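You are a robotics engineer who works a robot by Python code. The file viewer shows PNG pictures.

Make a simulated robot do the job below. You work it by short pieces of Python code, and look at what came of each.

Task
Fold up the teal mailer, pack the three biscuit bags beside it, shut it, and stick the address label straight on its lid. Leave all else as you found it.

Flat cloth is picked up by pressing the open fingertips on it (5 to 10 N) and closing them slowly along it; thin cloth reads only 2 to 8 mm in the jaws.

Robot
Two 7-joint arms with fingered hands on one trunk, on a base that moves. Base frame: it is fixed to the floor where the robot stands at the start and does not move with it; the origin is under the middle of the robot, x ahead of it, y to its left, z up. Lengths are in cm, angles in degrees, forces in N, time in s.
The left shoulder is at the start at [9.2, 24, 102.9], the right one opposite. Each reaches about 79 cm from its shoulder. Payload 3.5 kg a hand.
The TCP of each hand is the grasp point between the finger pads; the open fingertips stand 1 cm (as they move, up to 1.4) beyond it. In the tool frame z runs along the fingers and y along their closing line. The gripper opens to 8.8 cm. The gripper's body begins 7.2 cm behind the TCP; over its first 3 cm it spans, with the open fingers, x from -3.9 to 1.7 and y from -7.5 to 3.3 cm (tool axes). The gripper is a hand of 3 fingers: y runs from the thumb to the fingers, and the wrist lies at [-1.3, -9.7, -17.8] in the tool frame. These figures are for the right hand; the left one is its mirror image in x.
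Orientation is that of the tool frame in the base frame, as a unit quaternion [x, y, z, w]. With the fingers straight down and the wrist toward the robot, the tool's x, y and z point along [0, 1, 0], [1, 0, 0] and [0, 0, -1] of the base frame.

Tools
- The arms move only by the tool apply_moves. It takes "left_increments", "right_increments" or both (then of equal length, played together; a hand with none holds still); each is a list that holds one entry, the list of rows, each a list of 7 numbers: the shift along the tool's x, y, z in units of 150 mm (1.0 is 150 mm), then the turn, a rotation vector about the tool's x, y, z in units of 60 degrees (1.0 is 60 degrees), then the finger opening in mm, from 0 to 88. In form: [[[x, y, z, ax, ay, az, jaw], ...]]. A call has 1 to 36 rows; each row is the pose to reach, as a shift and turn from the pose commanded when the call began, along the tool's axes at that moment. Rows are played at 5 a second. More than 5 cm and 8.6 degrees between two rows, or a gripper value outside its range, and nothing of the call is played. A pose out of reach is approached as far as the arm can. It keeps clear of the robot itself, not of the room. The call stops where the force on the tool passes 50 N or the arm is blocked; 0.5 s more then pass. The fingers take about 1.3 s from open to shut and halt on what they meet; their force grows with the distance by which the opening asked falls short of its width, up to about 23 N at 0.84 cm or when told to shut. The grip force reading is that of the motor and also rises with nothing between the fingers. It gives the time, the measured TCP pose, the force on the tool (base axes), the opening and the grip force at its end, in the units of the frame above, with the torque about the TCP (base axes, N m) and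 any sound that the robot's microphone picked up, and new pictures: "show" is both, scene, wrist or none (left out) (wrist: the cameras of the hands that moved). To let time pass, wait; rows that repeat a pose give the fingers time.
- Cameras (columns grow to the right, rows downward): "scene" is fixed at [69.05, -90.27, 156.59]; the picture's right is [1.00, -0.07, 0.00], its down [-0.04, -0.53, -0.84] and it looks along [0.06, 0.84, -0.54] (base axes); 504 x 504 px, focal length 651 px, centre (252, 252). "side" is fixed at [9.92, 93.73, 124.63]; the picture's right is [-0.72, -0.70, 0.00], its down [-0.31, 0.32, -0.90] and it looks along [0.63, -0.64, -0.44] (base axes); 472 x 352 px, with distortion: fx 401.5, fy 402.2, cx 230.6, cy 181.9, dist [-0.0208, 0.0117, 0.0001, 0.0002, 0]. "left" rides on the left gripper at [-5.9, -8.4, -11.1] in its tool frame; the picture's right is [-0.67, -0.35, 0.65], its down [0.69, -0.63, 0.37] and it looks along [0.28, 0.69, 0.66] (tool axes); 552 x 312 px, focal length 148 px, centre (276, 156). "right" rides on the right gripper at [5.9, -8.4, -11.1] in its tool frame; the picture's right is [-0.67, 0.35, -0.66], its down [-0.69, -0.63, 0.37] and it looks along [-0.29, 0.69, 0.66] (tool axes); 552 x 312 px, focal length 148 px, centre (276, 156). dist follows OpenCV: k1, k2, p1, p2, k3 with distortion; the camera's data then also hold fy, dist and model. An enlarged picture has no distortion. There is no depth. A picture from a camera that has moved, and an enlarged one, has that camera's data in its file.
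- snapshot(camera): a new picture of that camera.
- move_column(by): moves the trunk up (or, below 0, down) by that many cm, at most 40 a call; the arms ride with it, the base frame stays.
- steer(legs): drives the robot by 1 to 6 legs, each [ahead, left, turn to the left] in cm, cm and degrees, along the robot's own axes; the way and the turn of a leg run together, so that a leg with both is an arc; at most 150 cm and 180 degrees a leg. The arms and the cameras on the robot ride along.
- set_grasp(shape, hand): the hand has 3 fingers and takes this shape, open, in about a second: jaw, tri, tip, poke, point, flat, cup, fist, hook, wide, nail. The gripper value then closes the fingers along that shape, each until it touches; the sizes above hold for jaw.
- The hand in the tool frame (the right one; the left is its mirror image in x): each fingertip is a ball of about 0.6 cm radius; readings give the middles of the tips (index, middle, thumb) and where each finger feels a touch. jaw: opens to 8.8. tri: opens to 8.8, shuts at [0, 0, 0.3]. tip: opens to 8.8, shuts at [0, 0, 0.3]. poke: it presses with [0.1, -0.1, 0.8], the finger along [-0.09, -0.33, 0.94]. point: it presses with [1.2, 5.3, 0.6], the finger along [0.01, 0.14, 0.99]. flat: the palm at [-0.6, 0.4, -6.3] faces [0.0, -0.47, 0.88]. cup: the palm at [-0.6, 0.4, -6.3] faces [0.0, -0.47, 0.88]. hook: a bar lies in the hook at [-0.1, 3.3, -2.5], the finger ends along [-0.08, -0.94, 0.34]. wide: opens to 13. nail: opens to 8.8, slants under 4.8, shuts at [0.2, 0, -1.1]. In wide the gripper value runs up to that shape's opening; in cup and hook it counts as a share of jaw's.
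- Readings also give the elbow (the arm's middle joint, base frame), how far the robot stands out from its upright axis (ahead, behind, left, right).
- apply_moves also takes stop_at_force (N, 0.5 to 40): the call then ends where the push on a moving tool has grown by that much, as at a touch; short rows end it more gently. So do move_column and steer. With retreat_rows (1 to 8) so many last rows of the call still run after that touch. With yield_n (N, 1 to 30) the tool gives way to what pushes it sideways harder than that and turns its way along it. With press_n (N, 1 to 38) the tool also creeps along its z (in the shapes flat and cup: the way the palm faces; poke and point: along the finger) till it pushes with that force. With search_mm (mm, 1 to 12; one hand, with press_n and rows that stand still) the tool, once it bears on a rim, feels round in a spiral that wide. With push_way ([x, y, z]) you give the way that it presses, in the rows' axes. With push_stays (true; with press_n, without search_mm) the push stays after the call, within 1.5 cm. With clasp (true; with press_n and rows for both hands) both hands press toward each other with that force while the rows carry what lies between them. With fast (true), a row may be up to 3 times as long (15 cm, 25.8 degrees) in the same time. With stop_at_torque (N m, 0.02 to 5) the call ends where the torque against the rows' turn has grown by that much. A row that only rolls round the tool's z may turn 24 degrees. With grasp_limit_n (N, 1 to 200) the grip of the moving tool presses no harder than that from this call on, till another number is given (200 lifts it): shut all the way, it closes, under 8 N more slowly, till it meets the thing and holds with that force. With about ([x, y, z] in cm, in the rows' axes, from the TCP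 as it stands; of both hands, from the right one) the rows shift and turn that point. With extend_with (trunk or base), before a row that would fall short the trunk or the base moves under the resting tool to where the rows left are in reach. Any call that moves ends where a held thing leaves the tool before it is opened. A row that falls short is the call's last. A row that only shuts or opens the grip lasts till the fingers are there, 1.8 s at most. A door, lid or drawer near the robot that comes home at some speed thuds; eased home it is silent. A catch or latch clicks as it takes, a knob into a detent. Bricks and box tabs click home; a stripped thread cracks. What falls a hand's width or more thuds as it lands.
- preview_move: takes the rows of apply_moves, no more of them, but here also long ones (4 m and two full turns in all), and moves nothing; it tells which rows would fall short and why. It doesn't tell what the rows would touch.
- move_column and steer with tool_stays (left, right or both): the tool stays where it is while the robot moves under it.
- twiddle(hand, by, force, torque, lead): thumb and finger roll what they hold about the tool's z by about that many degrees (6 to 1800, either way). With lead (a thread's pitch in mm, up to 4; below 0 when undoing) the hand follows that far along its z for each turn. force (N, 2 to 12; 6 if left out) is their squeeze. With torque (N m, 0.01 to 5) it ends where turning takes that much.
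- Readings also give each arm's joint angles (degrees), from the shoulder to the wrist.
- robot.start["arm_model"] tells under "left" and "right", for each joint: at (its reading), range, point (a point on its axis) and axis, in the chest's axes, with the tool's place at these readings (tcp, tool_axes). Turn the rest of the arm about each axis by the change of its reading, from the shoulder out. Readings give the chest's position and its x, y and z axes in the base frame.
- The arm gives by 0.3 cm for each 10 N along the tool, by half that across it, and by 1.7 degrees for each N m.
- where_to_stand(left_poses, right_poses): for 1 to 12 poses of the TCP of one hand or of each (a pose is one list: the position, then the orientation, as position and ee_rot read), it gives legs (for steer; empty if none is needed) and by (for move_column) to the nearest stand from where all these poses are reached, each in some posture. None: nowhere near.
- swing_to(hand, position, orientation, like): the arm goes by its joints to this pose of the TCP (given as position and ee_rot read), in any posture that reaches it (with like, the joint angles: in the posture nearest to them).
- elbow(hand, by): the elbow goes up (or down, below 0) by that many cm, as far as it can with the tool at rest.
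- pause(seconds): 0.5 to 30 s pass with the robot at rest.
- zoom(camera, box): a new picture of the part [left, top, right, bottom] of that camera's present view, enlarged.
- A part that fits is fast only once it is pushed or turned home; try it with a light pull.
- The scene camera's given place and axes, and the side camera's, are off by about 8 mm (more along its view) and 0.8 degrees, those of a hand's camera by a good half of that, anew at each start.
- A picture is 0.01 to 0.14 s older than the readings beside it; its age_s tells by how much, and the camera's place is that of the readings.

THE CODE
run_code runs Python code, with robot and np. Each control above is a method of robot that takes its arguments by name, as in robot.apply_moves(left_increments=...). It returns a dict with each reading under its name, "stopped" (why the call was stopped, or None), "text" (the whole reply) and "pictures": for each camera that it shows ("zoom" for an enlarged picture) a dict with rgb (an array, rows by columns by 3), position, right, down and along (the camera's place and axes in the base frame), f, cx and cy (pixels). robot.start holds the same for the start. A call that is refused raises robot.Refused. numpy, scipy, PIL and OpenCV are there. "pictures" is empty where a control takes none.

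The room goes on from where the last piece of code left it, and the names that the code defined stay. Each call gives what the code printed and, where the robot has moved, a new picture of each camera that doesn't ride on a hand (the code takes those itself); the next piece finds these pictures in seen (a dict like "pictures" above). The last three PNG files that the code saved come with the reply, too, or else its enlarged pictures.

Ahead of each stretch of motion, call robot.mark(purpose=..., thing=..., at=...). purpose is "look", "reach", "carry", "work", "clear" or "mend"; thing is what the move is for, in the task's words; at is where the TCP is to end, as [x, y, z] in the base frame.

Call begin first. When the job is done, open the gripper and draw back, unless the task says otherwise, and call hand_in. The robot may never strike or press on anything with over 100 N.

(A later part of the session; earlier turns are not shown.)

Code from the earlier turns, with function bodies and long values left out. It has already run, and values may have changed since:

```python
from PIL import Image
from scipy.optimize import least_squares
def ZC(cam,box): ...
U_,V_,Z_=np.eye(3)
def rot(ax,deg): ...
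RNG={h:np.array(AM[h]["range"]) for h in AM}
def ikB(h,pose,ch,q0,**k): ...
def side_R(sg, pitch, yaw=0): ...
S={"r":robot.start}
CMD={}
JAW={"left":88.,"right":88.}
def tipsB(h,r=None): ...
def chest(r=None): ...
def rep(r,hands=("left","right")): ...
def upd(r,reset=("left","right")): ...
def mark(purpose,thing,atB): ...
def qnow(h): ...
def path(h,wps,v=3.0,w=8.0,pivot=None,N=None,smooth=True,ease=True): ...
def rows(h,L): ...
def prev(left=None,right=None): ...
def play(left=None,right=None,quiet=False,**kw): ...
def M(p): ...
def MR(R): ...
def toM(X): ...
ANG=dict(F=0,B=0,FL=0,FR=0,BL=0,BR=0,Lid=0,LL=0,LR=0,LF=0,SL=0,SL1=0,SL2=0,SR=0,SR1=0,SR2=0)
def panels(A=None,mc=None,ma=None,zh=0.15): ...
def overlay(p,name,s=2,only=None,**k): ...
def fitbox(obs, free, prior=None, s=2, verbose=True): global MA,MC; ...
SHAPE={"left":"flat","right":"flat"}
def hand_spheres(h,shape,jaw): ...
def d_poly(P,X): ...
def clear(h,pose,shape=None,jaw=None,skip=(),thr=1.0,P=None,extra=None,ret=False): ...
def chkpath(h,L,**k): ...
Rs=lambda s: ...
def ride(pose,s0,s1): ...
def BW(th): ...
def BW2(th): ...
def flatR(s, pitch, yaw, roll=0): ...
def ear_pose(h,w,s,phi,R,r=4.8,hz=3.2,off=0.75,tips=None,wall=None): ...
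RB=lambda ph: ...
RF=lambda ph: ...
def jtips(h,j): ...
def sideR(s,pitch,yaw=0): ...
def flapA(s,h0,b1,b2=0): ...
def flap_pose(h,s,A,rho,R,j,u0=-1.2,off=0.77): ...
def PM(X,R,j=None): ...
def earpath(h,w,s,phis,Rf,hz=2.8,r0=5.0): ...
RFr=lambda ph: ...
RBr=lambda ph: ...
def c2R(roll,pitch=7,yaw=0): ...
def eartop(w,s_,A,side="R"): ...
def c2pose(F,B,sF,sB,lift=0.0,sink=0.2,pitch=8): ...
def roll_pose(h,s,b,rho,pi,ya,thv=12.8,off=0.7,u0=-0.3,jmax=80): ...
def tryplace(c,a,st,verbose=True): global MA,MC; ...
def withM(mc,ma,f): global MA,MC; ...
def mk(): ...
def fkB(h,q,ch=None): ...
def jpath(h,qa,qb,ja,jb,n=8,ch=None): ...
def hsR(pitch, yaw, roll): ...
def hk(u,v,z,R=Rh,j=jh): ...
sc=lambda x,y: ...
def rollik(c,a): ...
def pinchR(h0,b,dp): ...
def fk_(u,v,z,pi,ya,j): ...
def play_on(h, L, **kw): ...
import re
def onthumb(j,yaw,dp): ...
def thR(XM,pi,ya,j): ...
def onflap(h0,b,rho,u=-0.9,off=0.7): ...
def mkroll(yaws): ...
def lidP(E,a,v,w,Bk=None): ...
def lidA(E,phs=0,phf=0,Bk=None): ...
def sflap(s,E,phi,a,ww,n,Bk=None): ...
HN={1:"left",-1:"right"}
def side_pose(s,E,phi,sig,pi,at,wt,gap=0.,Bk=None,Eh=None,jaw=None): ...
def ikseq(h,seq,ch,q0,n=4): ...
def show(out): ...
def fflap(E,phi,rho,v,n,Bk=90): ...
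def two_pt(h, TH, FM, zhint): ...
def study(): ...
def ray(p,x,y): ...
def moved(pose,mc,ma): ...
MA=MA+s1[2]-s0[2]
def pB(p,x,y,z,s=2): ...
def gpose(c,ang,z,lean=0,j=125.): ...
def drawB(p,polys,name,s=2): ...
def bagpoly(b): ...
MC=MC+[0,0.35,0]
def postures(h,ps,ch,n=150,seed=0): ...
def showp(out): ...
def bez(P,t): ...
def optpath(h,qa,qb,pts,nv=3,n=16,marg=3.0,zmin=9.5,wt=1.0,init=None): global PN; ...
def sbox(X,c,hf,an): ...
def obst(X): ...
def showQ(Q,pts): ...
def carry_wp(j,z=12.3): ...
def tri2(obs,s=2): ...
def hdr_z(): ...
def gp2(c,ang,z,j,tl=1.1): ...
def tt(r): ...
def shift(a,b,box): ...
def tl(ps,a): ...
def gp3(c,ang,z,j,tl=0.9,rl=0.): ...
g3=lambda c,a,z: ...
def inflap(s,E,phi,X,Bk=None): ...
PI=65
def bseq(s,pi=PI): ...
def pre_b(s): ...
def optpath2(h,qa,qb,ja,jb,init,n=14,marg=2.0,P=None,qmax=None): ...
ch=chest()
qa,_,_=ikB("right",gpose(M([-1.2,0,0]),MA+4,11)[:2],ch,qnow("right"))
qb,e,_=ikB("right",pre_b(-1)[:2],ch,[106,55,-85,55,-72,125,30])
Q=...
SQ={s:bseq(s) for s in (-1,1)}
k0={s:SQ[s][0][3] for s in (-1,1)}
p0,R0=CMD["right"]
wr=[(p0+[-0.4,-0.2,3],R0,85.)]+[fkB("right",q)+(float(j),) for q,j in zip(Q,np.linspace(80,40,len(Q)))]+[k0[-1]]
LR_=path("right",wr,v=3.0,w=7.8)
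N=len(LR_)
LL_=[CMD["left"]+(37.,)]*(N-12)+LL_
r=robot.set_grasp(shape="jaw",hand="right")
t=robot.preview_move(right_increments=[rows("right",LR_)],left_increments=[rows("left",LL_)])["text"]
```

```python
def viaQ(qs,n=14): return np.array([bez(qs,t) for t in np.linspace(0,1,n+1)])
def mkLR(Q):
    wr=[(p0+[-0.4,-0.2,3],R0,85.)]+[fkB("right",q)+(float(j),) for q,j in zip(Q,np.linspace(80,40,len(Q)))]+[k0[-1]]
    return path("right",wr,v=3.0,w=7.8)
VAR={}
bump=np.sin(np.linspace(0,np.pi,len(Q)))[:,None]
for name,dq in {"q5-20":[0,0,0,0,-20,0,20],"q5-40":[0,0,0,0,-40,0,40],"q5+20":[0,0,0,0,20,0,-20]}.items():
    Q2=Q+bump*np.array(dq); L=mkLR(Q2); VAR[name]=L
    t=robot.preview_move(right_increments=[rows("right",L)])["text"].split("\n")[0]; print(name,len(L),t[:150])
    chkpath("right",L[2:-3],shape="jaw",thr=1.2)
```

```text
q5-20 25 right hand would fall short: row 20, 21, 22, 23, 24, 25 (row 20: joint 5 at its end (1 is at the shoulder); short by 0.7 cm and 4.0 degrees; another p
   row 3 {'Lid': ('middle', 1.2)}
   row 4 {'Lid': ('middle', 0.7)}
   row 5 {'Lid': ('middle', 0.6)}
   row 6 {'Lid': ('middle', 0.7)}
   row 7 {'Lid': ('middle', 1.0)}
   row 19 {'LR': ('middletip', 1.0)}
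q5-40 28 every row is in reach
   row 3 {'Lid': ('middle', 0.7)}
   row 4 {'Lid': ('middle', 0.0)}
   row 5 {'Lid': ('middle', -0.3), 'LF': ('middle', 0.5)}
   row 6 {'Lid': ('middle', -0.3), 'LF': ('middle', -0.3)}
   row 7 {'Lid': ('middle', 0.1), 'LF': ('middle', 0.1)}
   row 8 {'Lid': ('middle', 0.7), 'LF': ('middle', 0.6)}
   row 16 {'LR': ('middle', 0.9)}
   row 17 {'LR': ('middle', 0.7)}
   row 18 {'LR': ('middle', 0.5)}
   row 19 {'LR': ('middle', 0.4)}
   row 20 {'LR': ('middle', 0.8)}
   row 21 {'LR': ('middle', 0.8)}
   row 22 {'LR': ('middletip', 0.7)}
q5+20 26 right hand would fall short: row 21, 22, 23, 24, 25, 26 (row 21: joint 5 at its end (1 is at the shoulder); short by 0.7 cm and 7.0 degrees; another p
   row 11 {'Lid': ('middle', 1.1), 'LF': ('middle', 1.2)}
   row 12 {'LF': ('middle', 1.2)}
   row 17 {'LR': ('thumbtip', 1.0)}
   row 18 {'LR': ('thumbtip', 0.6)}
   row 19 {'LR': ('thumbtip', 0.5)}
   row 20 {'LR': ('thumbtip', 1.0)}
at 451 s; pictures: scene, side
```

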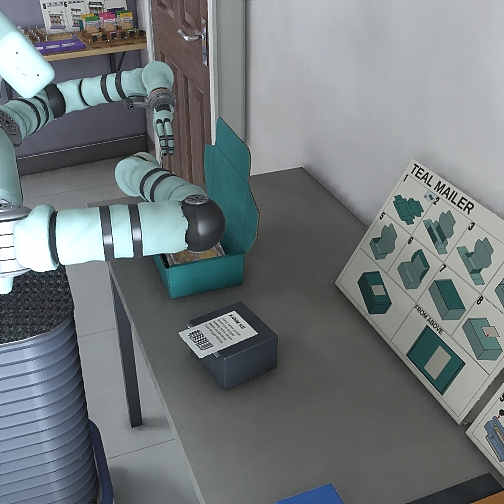

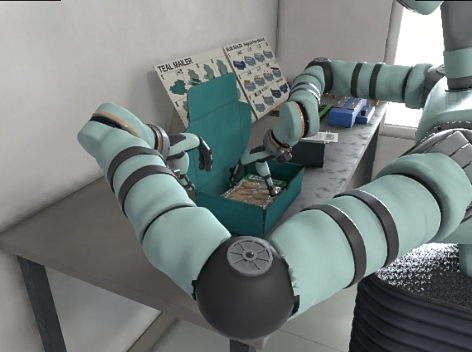

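```python
def mkLR2(dq,sh):
    Q2=Q+bump*np.array(dq); ps=[fkB("right",q) for q in Q2]; bb=np.sin(np.linspace(0,np.pi,len(Q)))**0.6; bb[-1]=0
    wr=[(p0+[-0.4,-0.2,3],R0,85.)]+[(p+np.array(sh)*b_,R,float(j)) for (p,R),b_,j in zip(ps,bb,np.linspace(80,40,len(Q)))]+[k0[-1]]
    return path("right",wr,v=3.0,w=8.2)
for dq,sh in (([0,0,0,0,-40,0,40],[-2.5,-0.8,0]),([0,0,0,0,-50,0,50],[-3,-0.8,0])):
    L=mkLR2(dq,sh); full=L+[x[3] for x in SQ[-1][1:]]; print(len(full))
    print(robot.preview_move(right_increments=[rows("right",full[-36:] if len(full)<=36 else full[len(full)-36:])])["text"].split("\n")[0][:250]); chkpath("right",L[2:-2],shape="jaw",thr=1.0)
    VAR[dq[4]]=L
print(robot.preview_move(left_increments=[rows("left",LL_[-12:]+[x[3] for x in SQ[1][1:]])])["text"].split("\n")[0][:250])
```

```text
34
every row is in reach
   row 21 {'LR': ('middletip', 0.9)}
36
every row is in reach
   row 23 {'LR': ('middletip', 0.9)}
every row is in reach
at 451 s; pictures: scene, side
```

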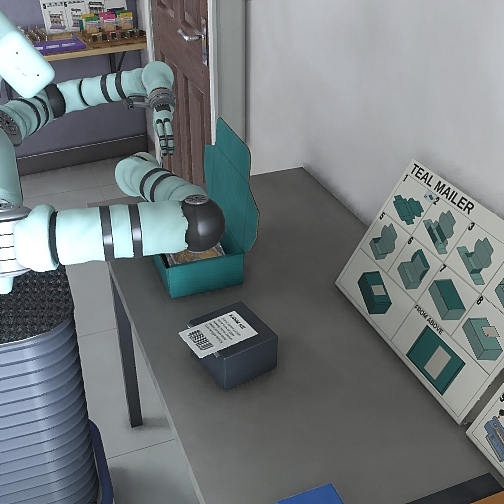

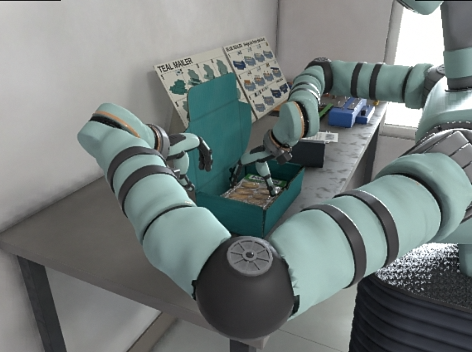

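```python
LR_=VAR[-50]; N=len(LR_)
LL_=path("left",[pre_b(1),k0[1]],N=14); LL_=[CMD["left"]+(37.,)]*(N-14)+LL_
r=play(left=LL_[:N-8],right=LR_[:N-8],grasp_limit_n=200)
t=robot.preview_move(right_increments=[rows("right",LR_[N-8:])],left_increments=[rows("left",LL_[N-8:])])["text"]; print(t[:200])
if t.startswith("every") and not r["stopped"]:
    r=play(left=LL_[N-8:],right=LR_[N-8:])
    for s in (-1,1): print(inflap(s,94,0,tipsB(HN[s],r),85).round(2).tolist())
    p1=ZC("scene",[140,105,300,265]); overlay(p1,"a.png",only=["Lid","LL","LR","LF","B"]); p2=ZC("side",[165,62,325,212]); overlay(p2,"b.png",only=["Lid","LL","LR","LF","B"])
    pl=ZC("left",[180,60,420,290]); pr=ZC("right",[132,60,372,290]); Image.fromarray(np.hstack([pl["rgb"],pr["rgb"]])).save("c.png")
```

```text
t 456.0 stopped: None
  left p [ 1.8   7.33 19.9 ] F [ 0.6  0.6 -0.4] open 4.09 gf 0.0 q [84, 63, -44, 70, -80, 120, 60] elb [-18.  30.  25.]
     tips [[0.34, 5.23, 20.64], [1.5, 4.61, 20.69], [2.81, 9.52, 18.59]]
  right p [ -1.84 -35.91  10.57] F [ 0.1 -0.1  0.4] open 4.9 gf 0.1 q [127, 76, -127, 92, -33, 70, 82] elb [-23. -57.  39.]
     tips [[-2.17, -32.93, 10.59], [-0.74, -33.01, 10.29], [-2.21, -39.05, 10.04]]
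  > left joints allow a turn about the tool's z of: [270.0, -70.0]
  > right joints allow a turn about the tool's z of: [40.0, -300.0]
every row is in reach
left fingertips at the last pose, as now bent (base frame): [[66.6, 45.5, 96.6], [67.8, 44.8, 96.7], [69.4, 49.6, 94.7]]
right fingertips at the last pose, as now bent (base fram
t 458.6 stopped: None
  left p [ 3.64  1.8  17.88] F [0.  0.5 1.2] open 3.5 gf 0.1 q [98, 48, -61, 52, -91, 140, 30] elb [-13.  22.  27.]
     tips [[1.72, 0.54, 18.33], [2.62, -0.45, 18.42], [5.26, 3.25, 16.89]]
  right p [  3.44 -27.07  17.94] F [-0.1  0.1  0. ] open 3.49 gf 0.0 q [118, 50, -109, 53, -50, 127, 21] elb [-14. -46.  35.]
     tips [[1.54, -25.77, 18.43], [2.51, -24.82, 18.51], [4.96, -28.57, 16.91]]
  > left joints allow a turn about the tool's z of: [10.0, -90.0]
  > right joints allow a turn about the tool's z of: [110.0, -20.0]
[[10.93, 2.22, -2.29], [11.07, 1.26, -1.34], [9.65, 5.0, 1.24]]
[[10.83, 2.3, -2.22], [10.99, 1.31, -1.32], [9.64, 5.02, 1.4]]
at 459 s; pictures: scene, side, a.png, b.png, c.png
```

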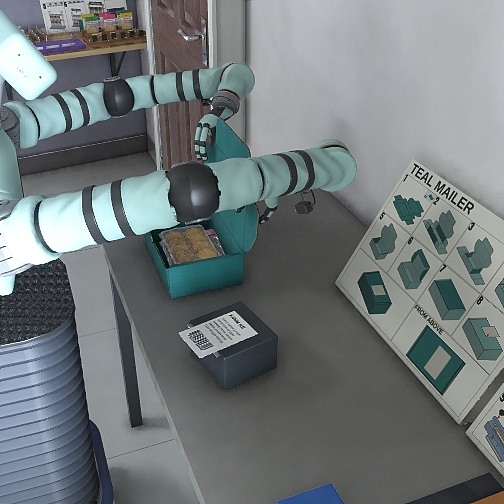

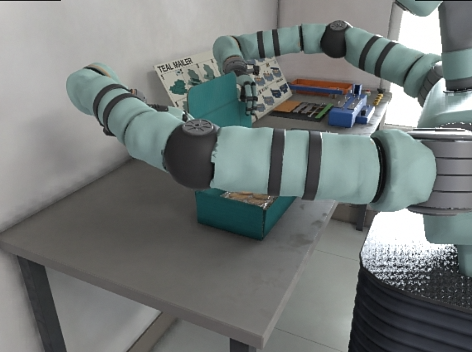

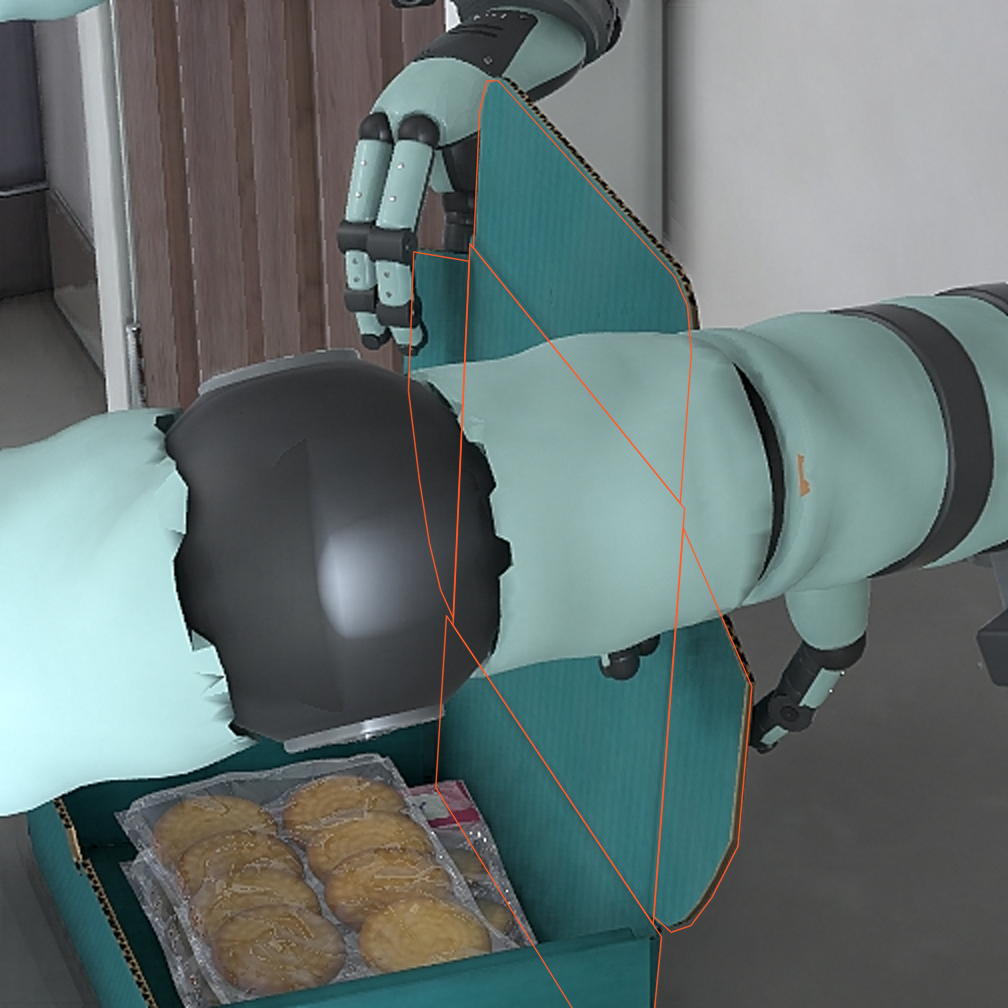

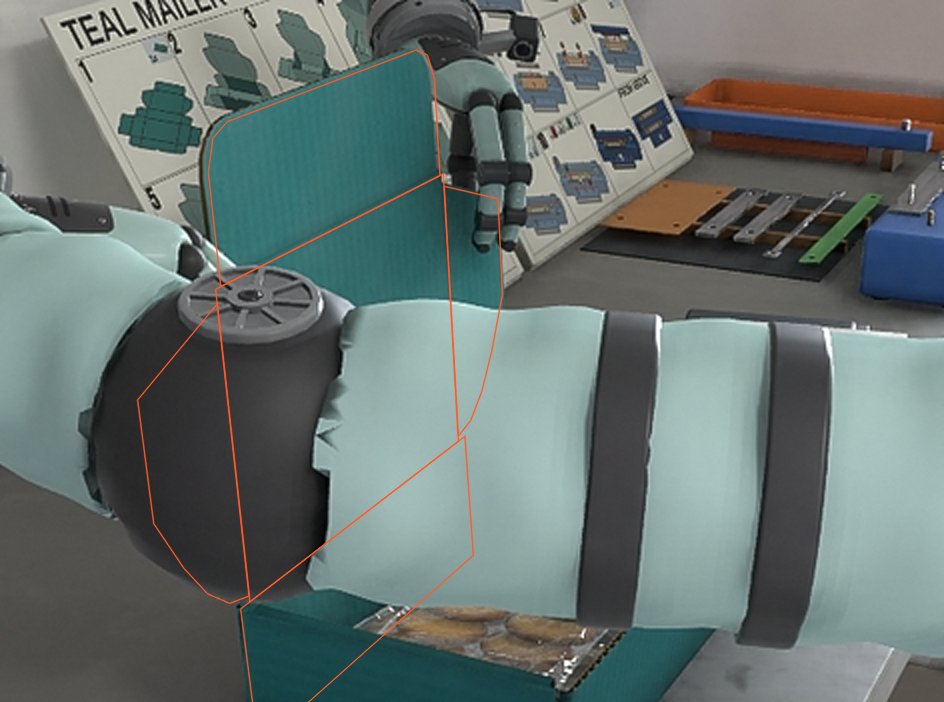

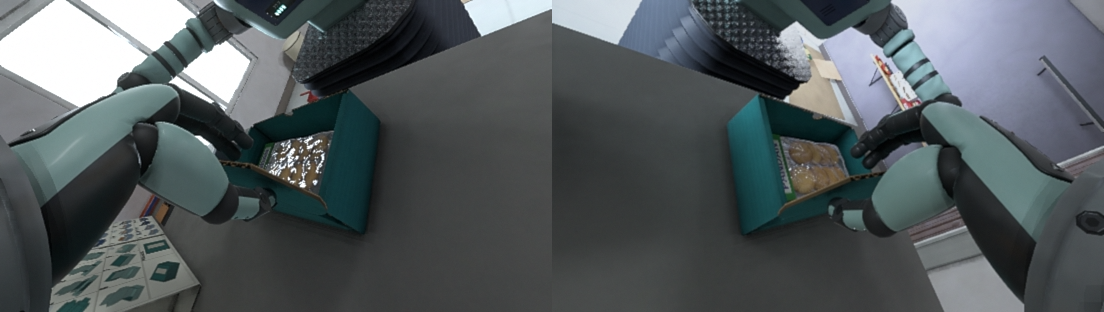

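```python
KB=np.array([(94,0,46,9.6,5.0,0.55,85,84),(94,0,60,9.6,5.2,0,85,84),(94,25,60,9.6,5.2,0,85,84),(94,50,54,9.6,5.0,0,85,84),(93,75,32,9.9,4.4,0,85,84),(92,96,8,10.4,3.8,0,86,84),(70,96,8,10.4,3.8,0,89,70),(50,94,8,10.4,3.8,0,90,55),(35,92,8,10.4,3.8,0,90,42)],float)
def kb(s,t,jaw=None):
    E,ph,sg,at,wt,g,Bk,Eh=[np.interp(t,np.arange(len(KB)),KB[:,i]) for i in range(8)]
    return side_pose(s,E,ph,sg,PI,at,wt,gap=g,Bk=Bk,Eh=Eh,jaw=jaw)
ts=np.r_[np.linspace(0,1,4)[1:],np.linspace(1,2,6)[1:],np.linspace(2,3,6)[1:]]
mark("work","mailer's lid side flaps",kb(-1,5)[0])
def play2(LL,LR,**kw):
    for k in range(5):
        r=play(left=LL,right=LR,quiet=True,**kw)
        if not (r["stopped"] and "held thing left" in r["stopped"]): break
        print("false stop?",r["stopped"]); n=int(re.search(r"row (\d+)",r["stopped"]).group(1)); i=min(max(n-1,0),len(LL)-2); LL=LL[i:]; LR=LR[i:]
    rep(r); return r
r=play2([kb(1,t) for t in ts],[kb(-1,t) for t in ts])
def look(A,only=["Lid","LL","LR","LF","B","F","base"]):
    global p1,p2,pl,pr
    p1=ZC("scene",[120,105,320,305]); overlay(p1,"a.png",only=only,A=A); p2=ZC("side",[165,62,335,242]); overlay(p2,"b.png",only=only,A=A)
    pl=ZC("left",[180,60,420,290]); pr=ZC("right",[132,60,372,290]); overlay(pl,"l.tmp.png",only=only,A=A); overlay(pr,"r.tmp.png",only=only,A=A)
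    im=np.vstack([np.array(Image.open("l.tmp.png")),np.array(Image.open("r.tmp.png"))]); import os; os.remove("l.tmp.png"); os.remove("r.tmp.png"); Image.fromarray(im).save("c.png")
for s in (-1,1): print(inflap(s,94,50,tipsB(HN[s],r),85).round(2).tolist())
look(lidA(94,50,0,85))
```

```text
t 461.7 stopped: None
  left p [ 0.74  0.4  18.19] F [-0.6  1.6 -0.2] open 2.46 gf 0.0 q [61, 67, -22, 110, -88, 65, 128] elb [-23.  34.  19.]
     tips [[0.47, -0.78, 18.62], [2.07, -1.4, 18.8], [0.87, 1.87, 17.44]]
  right p [  0.59 -25.62  18.49] F [ 0.  -1.4  0.6] open 2.58 gf 0.0 q [127, 84, -114, 111, -11, 32, 86] elb [-25. -59.  39.]
     tips [[0.54, -23.72, 18.99], [1.89, -24.0, 19.13], [0.58, -27.37, 17.48]]
  > left_touch: [-, [1.34, 1.97, 0.32], [-0.03, -1.41, 0.08]]
  > right_touch: [-, [-1.31, 1.72, 0.32], [0.0, -1.78, 0.29]]
  > left joints allow a turn about the tool's z of: [320.0, -20.0]
  > right joints allow a turn about the tool's z of: [180.0, -360.0]
[[11.41, 2.67, -2.02], [11.65, 1.82, -0.95], [9.91, 4.89, 0.88]]
[[11.03, 3.29, -1.5], [11.32, 1.68, -0.95], [9.88, 4.64, 0.84]]
at 462 s; pictures: scene, side, a.png, b.png, c.png
```

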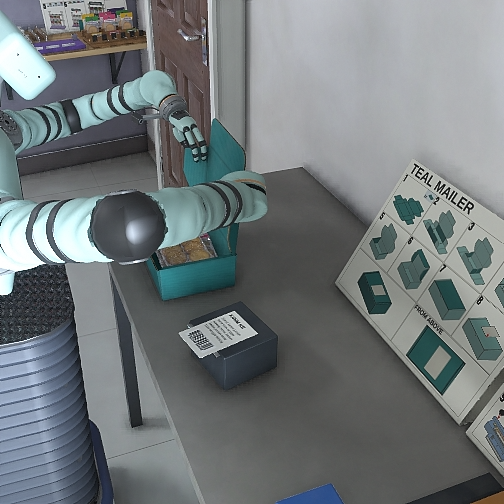

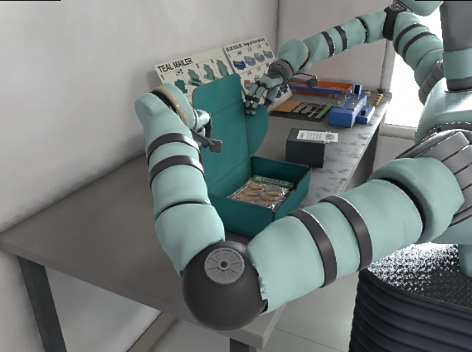

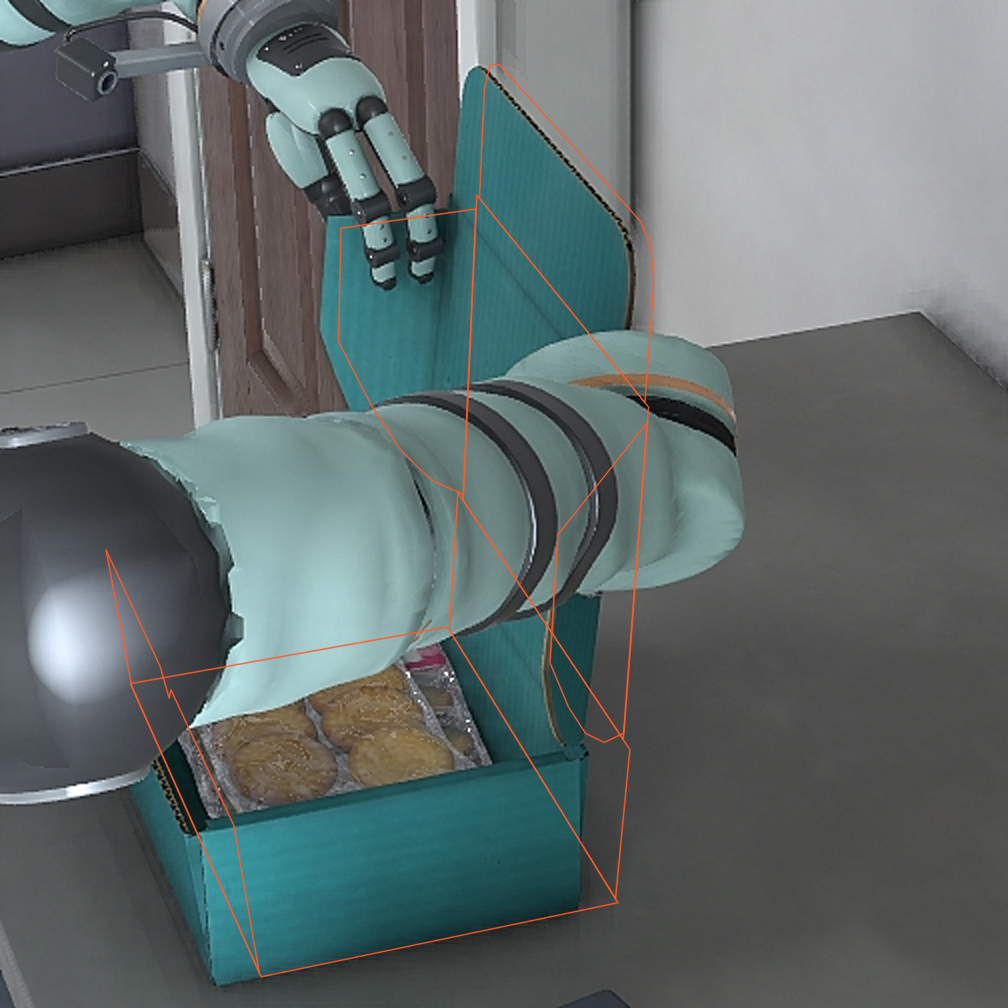

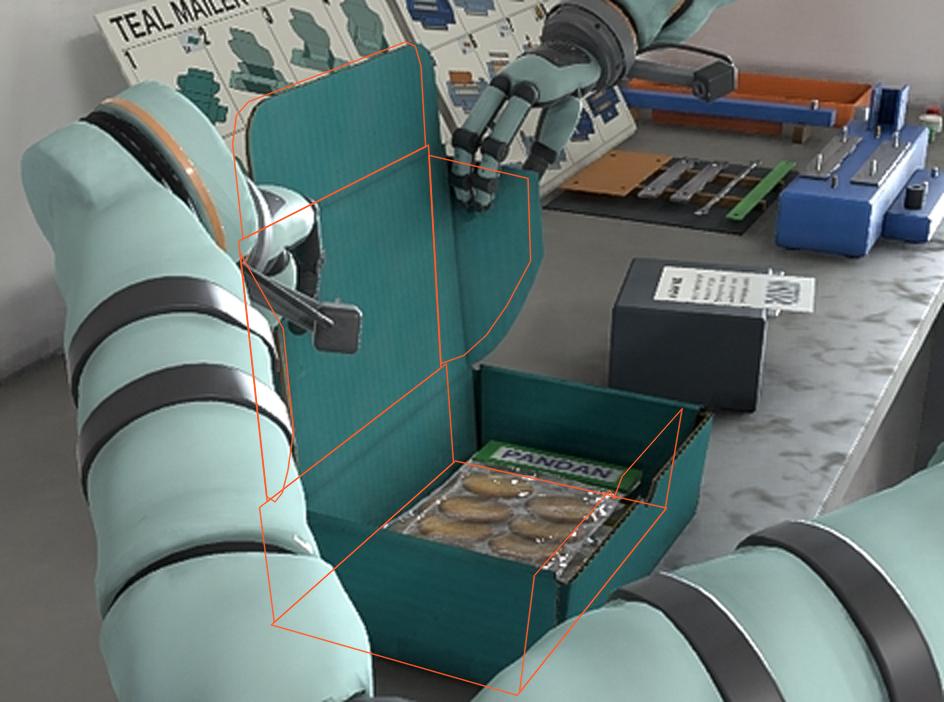

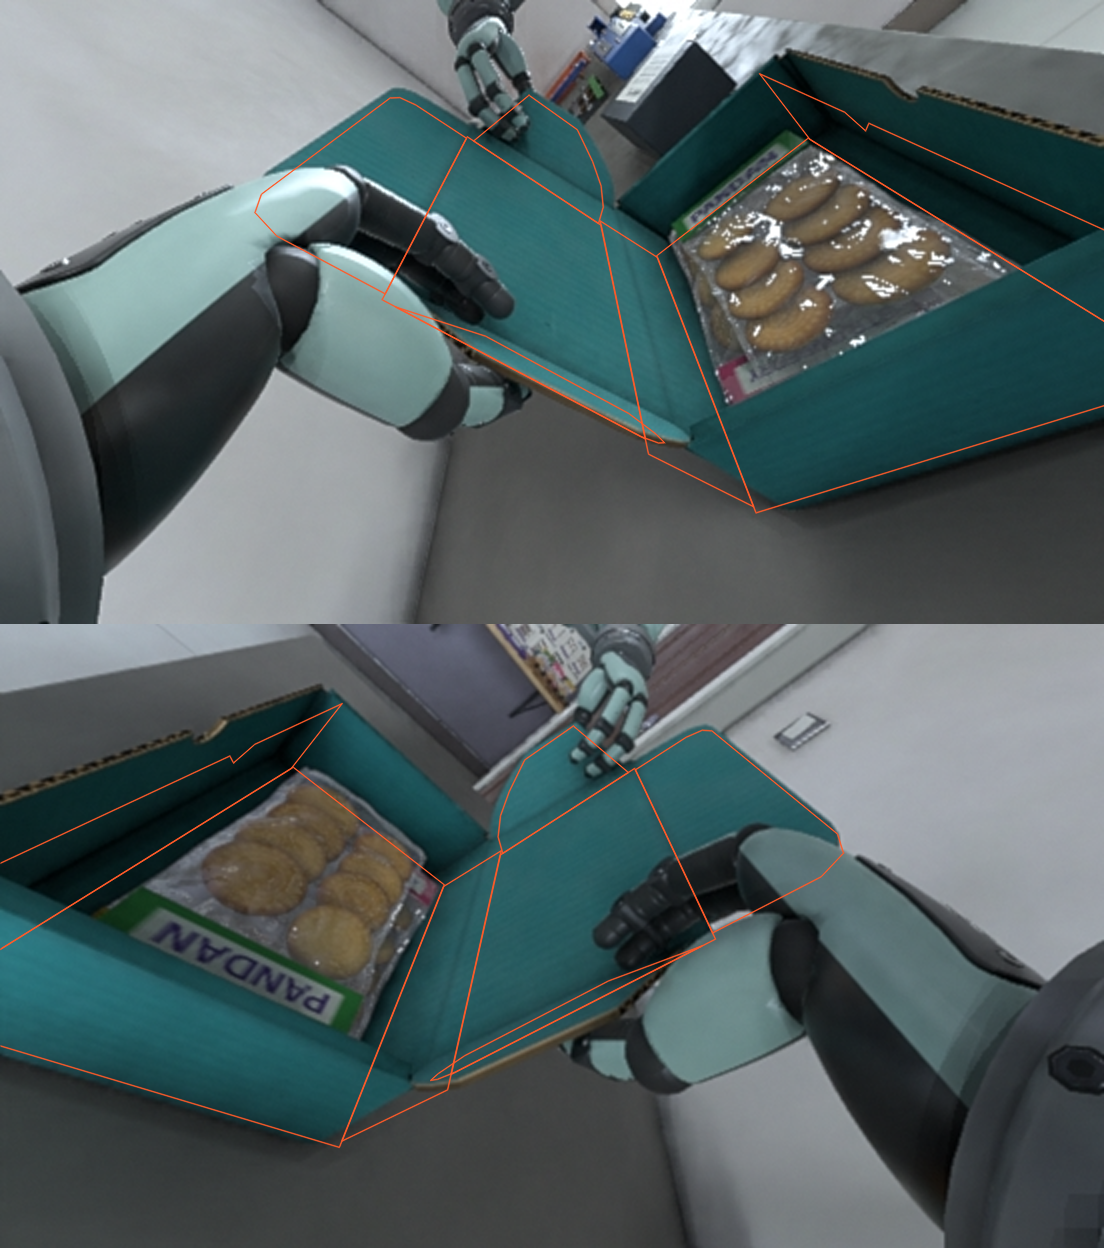

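```python
ANG.update(LL=48,LR=48); MC[2]=0.14
obs=[(p1,217,985,"SR",-7.75,-12),(p1,580,908,"SR",7.75,-12),(p1,205,829,"SR",-7.75,-19.3),(p1,581,757,"SR",7.75,-19.3),(p1,329,216,"LL",26.9,17.3),(p1,321,329,"LL",21.4,17.3),(p1,480,66,"LF",36.45,8.7),(p1,452,196,"Lid",29.75,10.9),
(p2,558,572,"F",-14.9,11.7),(p2,712,414,"F",-14.9,-11.7),(p2,539,170,"LR",26.9,-17.3),(p2,543,253,"LR",21.4,-17.3),(p2,418,43,"LF",36.45,-8.7),
(pl,912,98,"F",-13.9,0),(pl,792,50,"F",-14.9,-11.7),(pr,205,118,"F",-13.9,0),(pr,322,62,"F",-14.9,11.7),(pl,690,440,"B",14.85,11.7),(pr,412,455,"B",14.85,-11.7)]
fitbox(obs,["u","v","a","B","Lid","LL","LR","F"]); look(ANG); MC[2]=0
print(180-ANG["B"]-ANG["Lid"])
```

```text
{'u': np.float64(-6.6), 'v': np.float64(-12.5), 'a': np.float64(-1.11), 'B': np.float64(90.58), 'Lid': np.float64(-8.12), 'LL': np.float64(38.26), 'LR': np.float64(30.91), 'F': np.float64(83.14)} res cm [0.22 0.14 0.1  0.07 0.05 0.05 0.11 0.04 0.6  0.04 0.11 0.09 0.17 0.39
 0.44 0.52 0.26 0.46 0.45]
97.5386478577995
at 462 s; pictures: a.png, b.png, c.png
```

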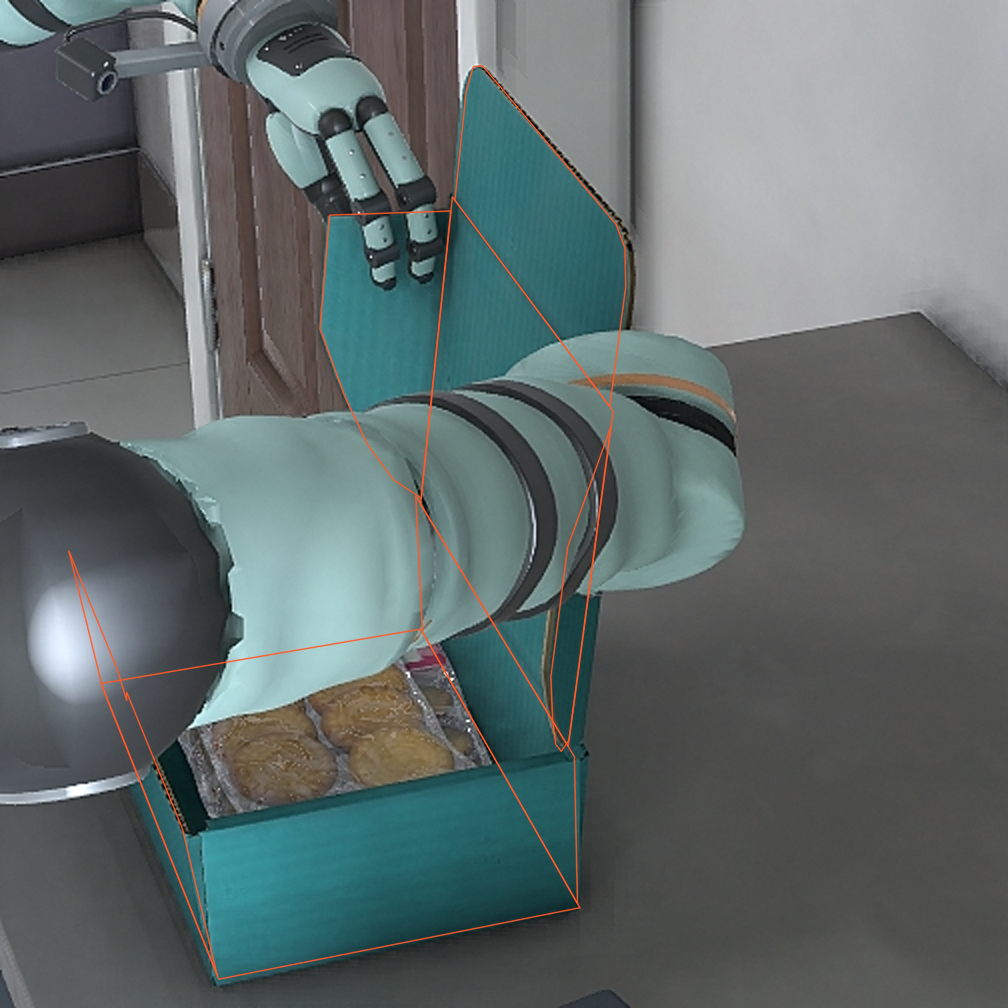

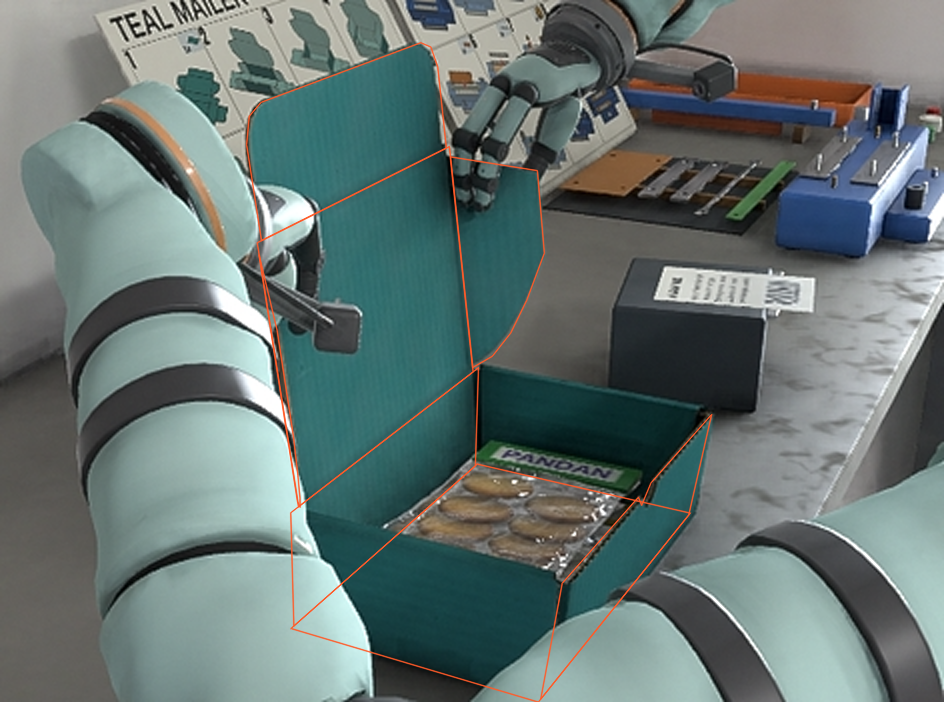

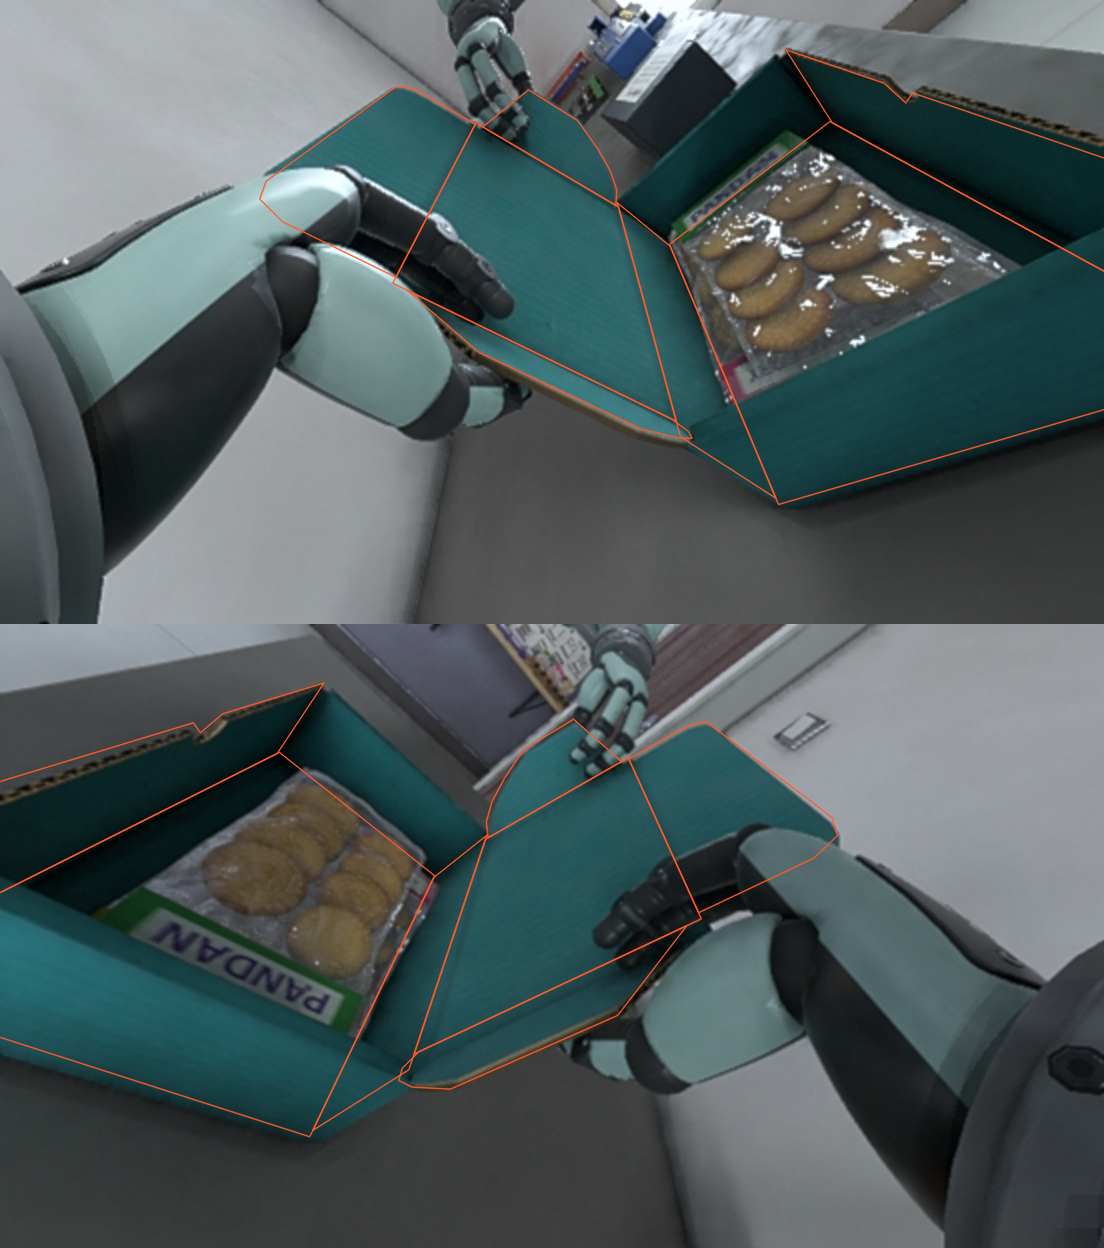

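```python
E0=180-ANG["B"]-ANG["Lid"]; B0=ANG["B"]
for s,n in ((-1,"LR"),(1,"LL")):
    h=HN[s]; print(h,"real",inflap(s,E0,ANG[n],tipsB(h,S["r"]),B0).round(2).tolist(),"cmd",inflap(s,E0,ANG[n],CMD[h][0]+CMD[h][1].apply(jtips(h,JAW[h])),B0).round(2).tolist(),JAW[h])
print([l for l in S["r"]["text"].split("\n") if "fingertips" in l or "torque" in l])
```

```text
right real [[11.46, 1.03, -1.36], [11.79, 0.56, -0.09], [9.99, 4.0, 0.78]] cmd [[11.33, 1.11, -1.21], [11.61, 0.61, 0.07], [9.67, 4.06, 0.65]] 26.0
left real [[11.04, 2.08, -1.1], [11.42, 0.64, -0.24], [9.91, 3.86, 0.93]] cmd [[11.28, 1.45, -1.34], [11.57, 0.82, -0.12], [9.61, 4.19, 0.8]] 26.0
['left_ft_torque: [0.04, 0.05, -0.08]', 'left_fingertips: [[-0.5, 1.19, 0.05], [0.91, 2.09, 0.45], [0.4, -1.6, 0.09]]', 'right_ft_torque: [-0.01, -0.05, 0.06]', 'right_fingertips: [[0.47, 1.87, 0.33], [-0.92, 1.94, 0.35], [-0.33, -1.99, 0.17]]']
at 462 s; pictures: none, as the robot has not moved
```

```python
def side2(s,E,phi,yaw,at,wt,nt,nf,Bk,Eh,jaw=None,pi=PI):
    h=HN[s]; R=MR(rot(V_,Eh-90)*side_R(s,pi,yaw)); th=M(sflap(s,E,phi,at,wt,nt,Bk)); no=M(sflap(s,E,phi,at,wt,nt+1,Bk))-th
    for j in np.arange(0,88.1,0.5):
        T=R.apply(jtips(h,j))
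        if ((T[2]-T[:2])@no).min()>=nt+nf: break
    return (th-T[2],R,float(j if jaw is None else jaw))
K2=np.array([(97.5,35,14,9.65,4.15,0.72,0.1,90.5,84),(97.5,48,23,9.65,4.15,0.7,0.25,90.3,84),(97,62,28,9.7,4.15,0.7,0.35,90,84),(96,80,22,9.8,4.1,0.7,0.5,90,84),(95,97,14,9.9,4.0,0.7,0.55,90,84)],float)
def k2(s,t,K=None,jaw=None):
    K=K2 if K is None else K; return side2(s,*[np.interp(t,np.arange(len(K)),K[:,i]) for i in range(9)],jaw=jaw)
for t in range(5):
    ps=k2(-1,t); E,ph,Bk=K2[t,0],K2[t,1],K2[t,7]; print(t,ps[2],inflap(-1,E,ph,ps[0]+ps[1].apply(jtips("right",ps[2])),Bk).round(2).tolist(),clear("right",ps,P=panels(lidA(E,ph,0,Bk)),thr=0.3))
for s in (-1,1): print(np.linalg.norm(k2(s,0)[0]-CMD[HN[s]][0]).round(2),np.degrees((k2(s,0)[1].inv()*CMD[HN[s]][1]).magnitude()).round(1))
ts=np.linspace(0,4,17)[1:]
LLf=[k2(1,t) for t in ts]; LRf=[k2(-1,t) for t in ts]; prev(left=LLf,right=LRf)
```

```text
0 27.0 [[11.36, 1.24, -1.35], [11.64, 0.66, -0.1], [9.65, 4.15, 0.72]] {'Lid': ('middle', -0.2), 'LF': ('middle', 0.2), 'LR': ('middletip', -0.7)}
1 25.5 [[11.42, 1.56, -1.47], [11.69, 0.9, -0.26], [9.65, 4.15, 0.7]] {'Lid': ('middle', 0.1), 'LR': ('middletip', -0.5)}
2 19.0 [[11.22, 2.38, -1.45], [11.46, 1.53, -0.35], [9.7, 4.15, 0.7]] {'LR': ('middletip', -0.4)}
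3 8.5 [[10.76, 3.73, -1.18], [11.0, 2.52, -0.52], [9.8, 4.1, 0.7]] {'LR': ('middletip', -0.2)}
4 2.5 [[10.55, 4.46, -0.65], [10.77, 3.08, -0.57], [9.9, 4.0, 0.7]] {'LR': ('middletip', -0.2)}
0.24 0.9
0.17 0.9
every row is in reach
left fingertips at the last pose, as now bent (base frame): [[64.2, 41.0, 96.7], [65.8, 40.9, 96.9], [63.8, 43.7, 95.5]]
right fingertips at the last pose, as now bent (base frame): [[69.0, 24.0, 96.8], [70.4, 24.0, 97.0], [70.1, 20.4, 95.2]]
at 462 s; pictures: scene, side
```

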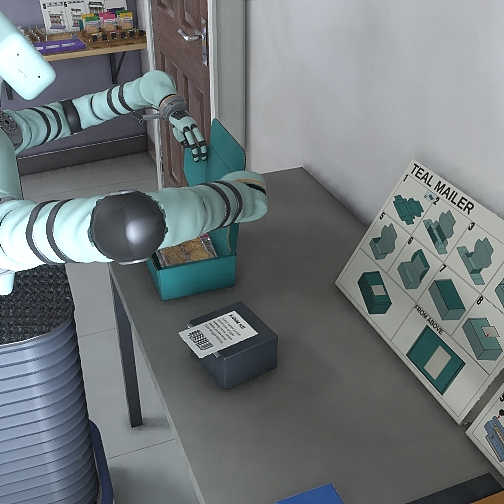

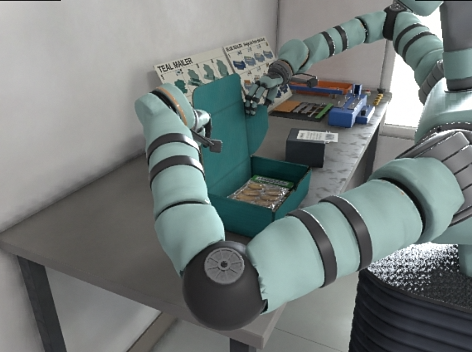

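```python
LLf+= [k2(1,4,jaw=0.)]*3; LRf+=[k2(-1,4,jaw=0.)]*3
r=play2(LLf,LRf,grasp_limit_n=15)
for s in (-1,1): print(inflap(s,95,97,tipsB(HN[s],r),90).round(2).tolist())
look(lidA(95,97,0,90))
```

```text
t 466.4 stopped: None
  left p [-2.04 -2.15 18.2 ] F [0.5 5.3 0. ] open 0.76 gf 15.2 q [61, 67, -24, 116, -91, 62, 136] elb [-23.  34.  19.]
     tips [[-2.62, -2.77, 18.17], [-0.99, -2.86, 18.48], [-2.11, -1.69, 17.84]]
  right p [ -2.47 -23.12  18.21] F [-0.  -4.9 -0.4] open 0.61 gf 15.3 q [131, 84, -116, 120, -11, 21, 93] elb [-26. -59.  39.]
     tips [[-2.8, -22.51, 18.14], [-1.47, -22.8, 18.3], [-2.48, -23.74, 17.83]]
  > left_mean force: [-1.15, 4.47, 0.25]
  > left_touch: [[-0.56, 0.14, -0.02], [0.92, 0.38, 0.0], [0.02, -0.21, 0.34]]
  > right_mean force: [1.17, -4.22, 0.0]
  > right_touch: [[0.4, 0.05, 0.06], [-0.9, 0.2, -0.01], [-0.14, -0.33, 0.28]]
  > left joints allow a turn about the tool's z of: [330.0, -20.0]
  > right joints allow a turn about the tool's z of: [180.0, -360.0]
[[10.39, 4.62, -0.41], [10.66, 3.28, -0.31], [10.11, 4.1, 0.76]]
[[10.4, 4.84, -0.51], [10.85, 3.26, -0.77], [10.11, 4.19, 0.51]]
at 466 s; pictures: scene, side, a.png, b.png, c.png
```

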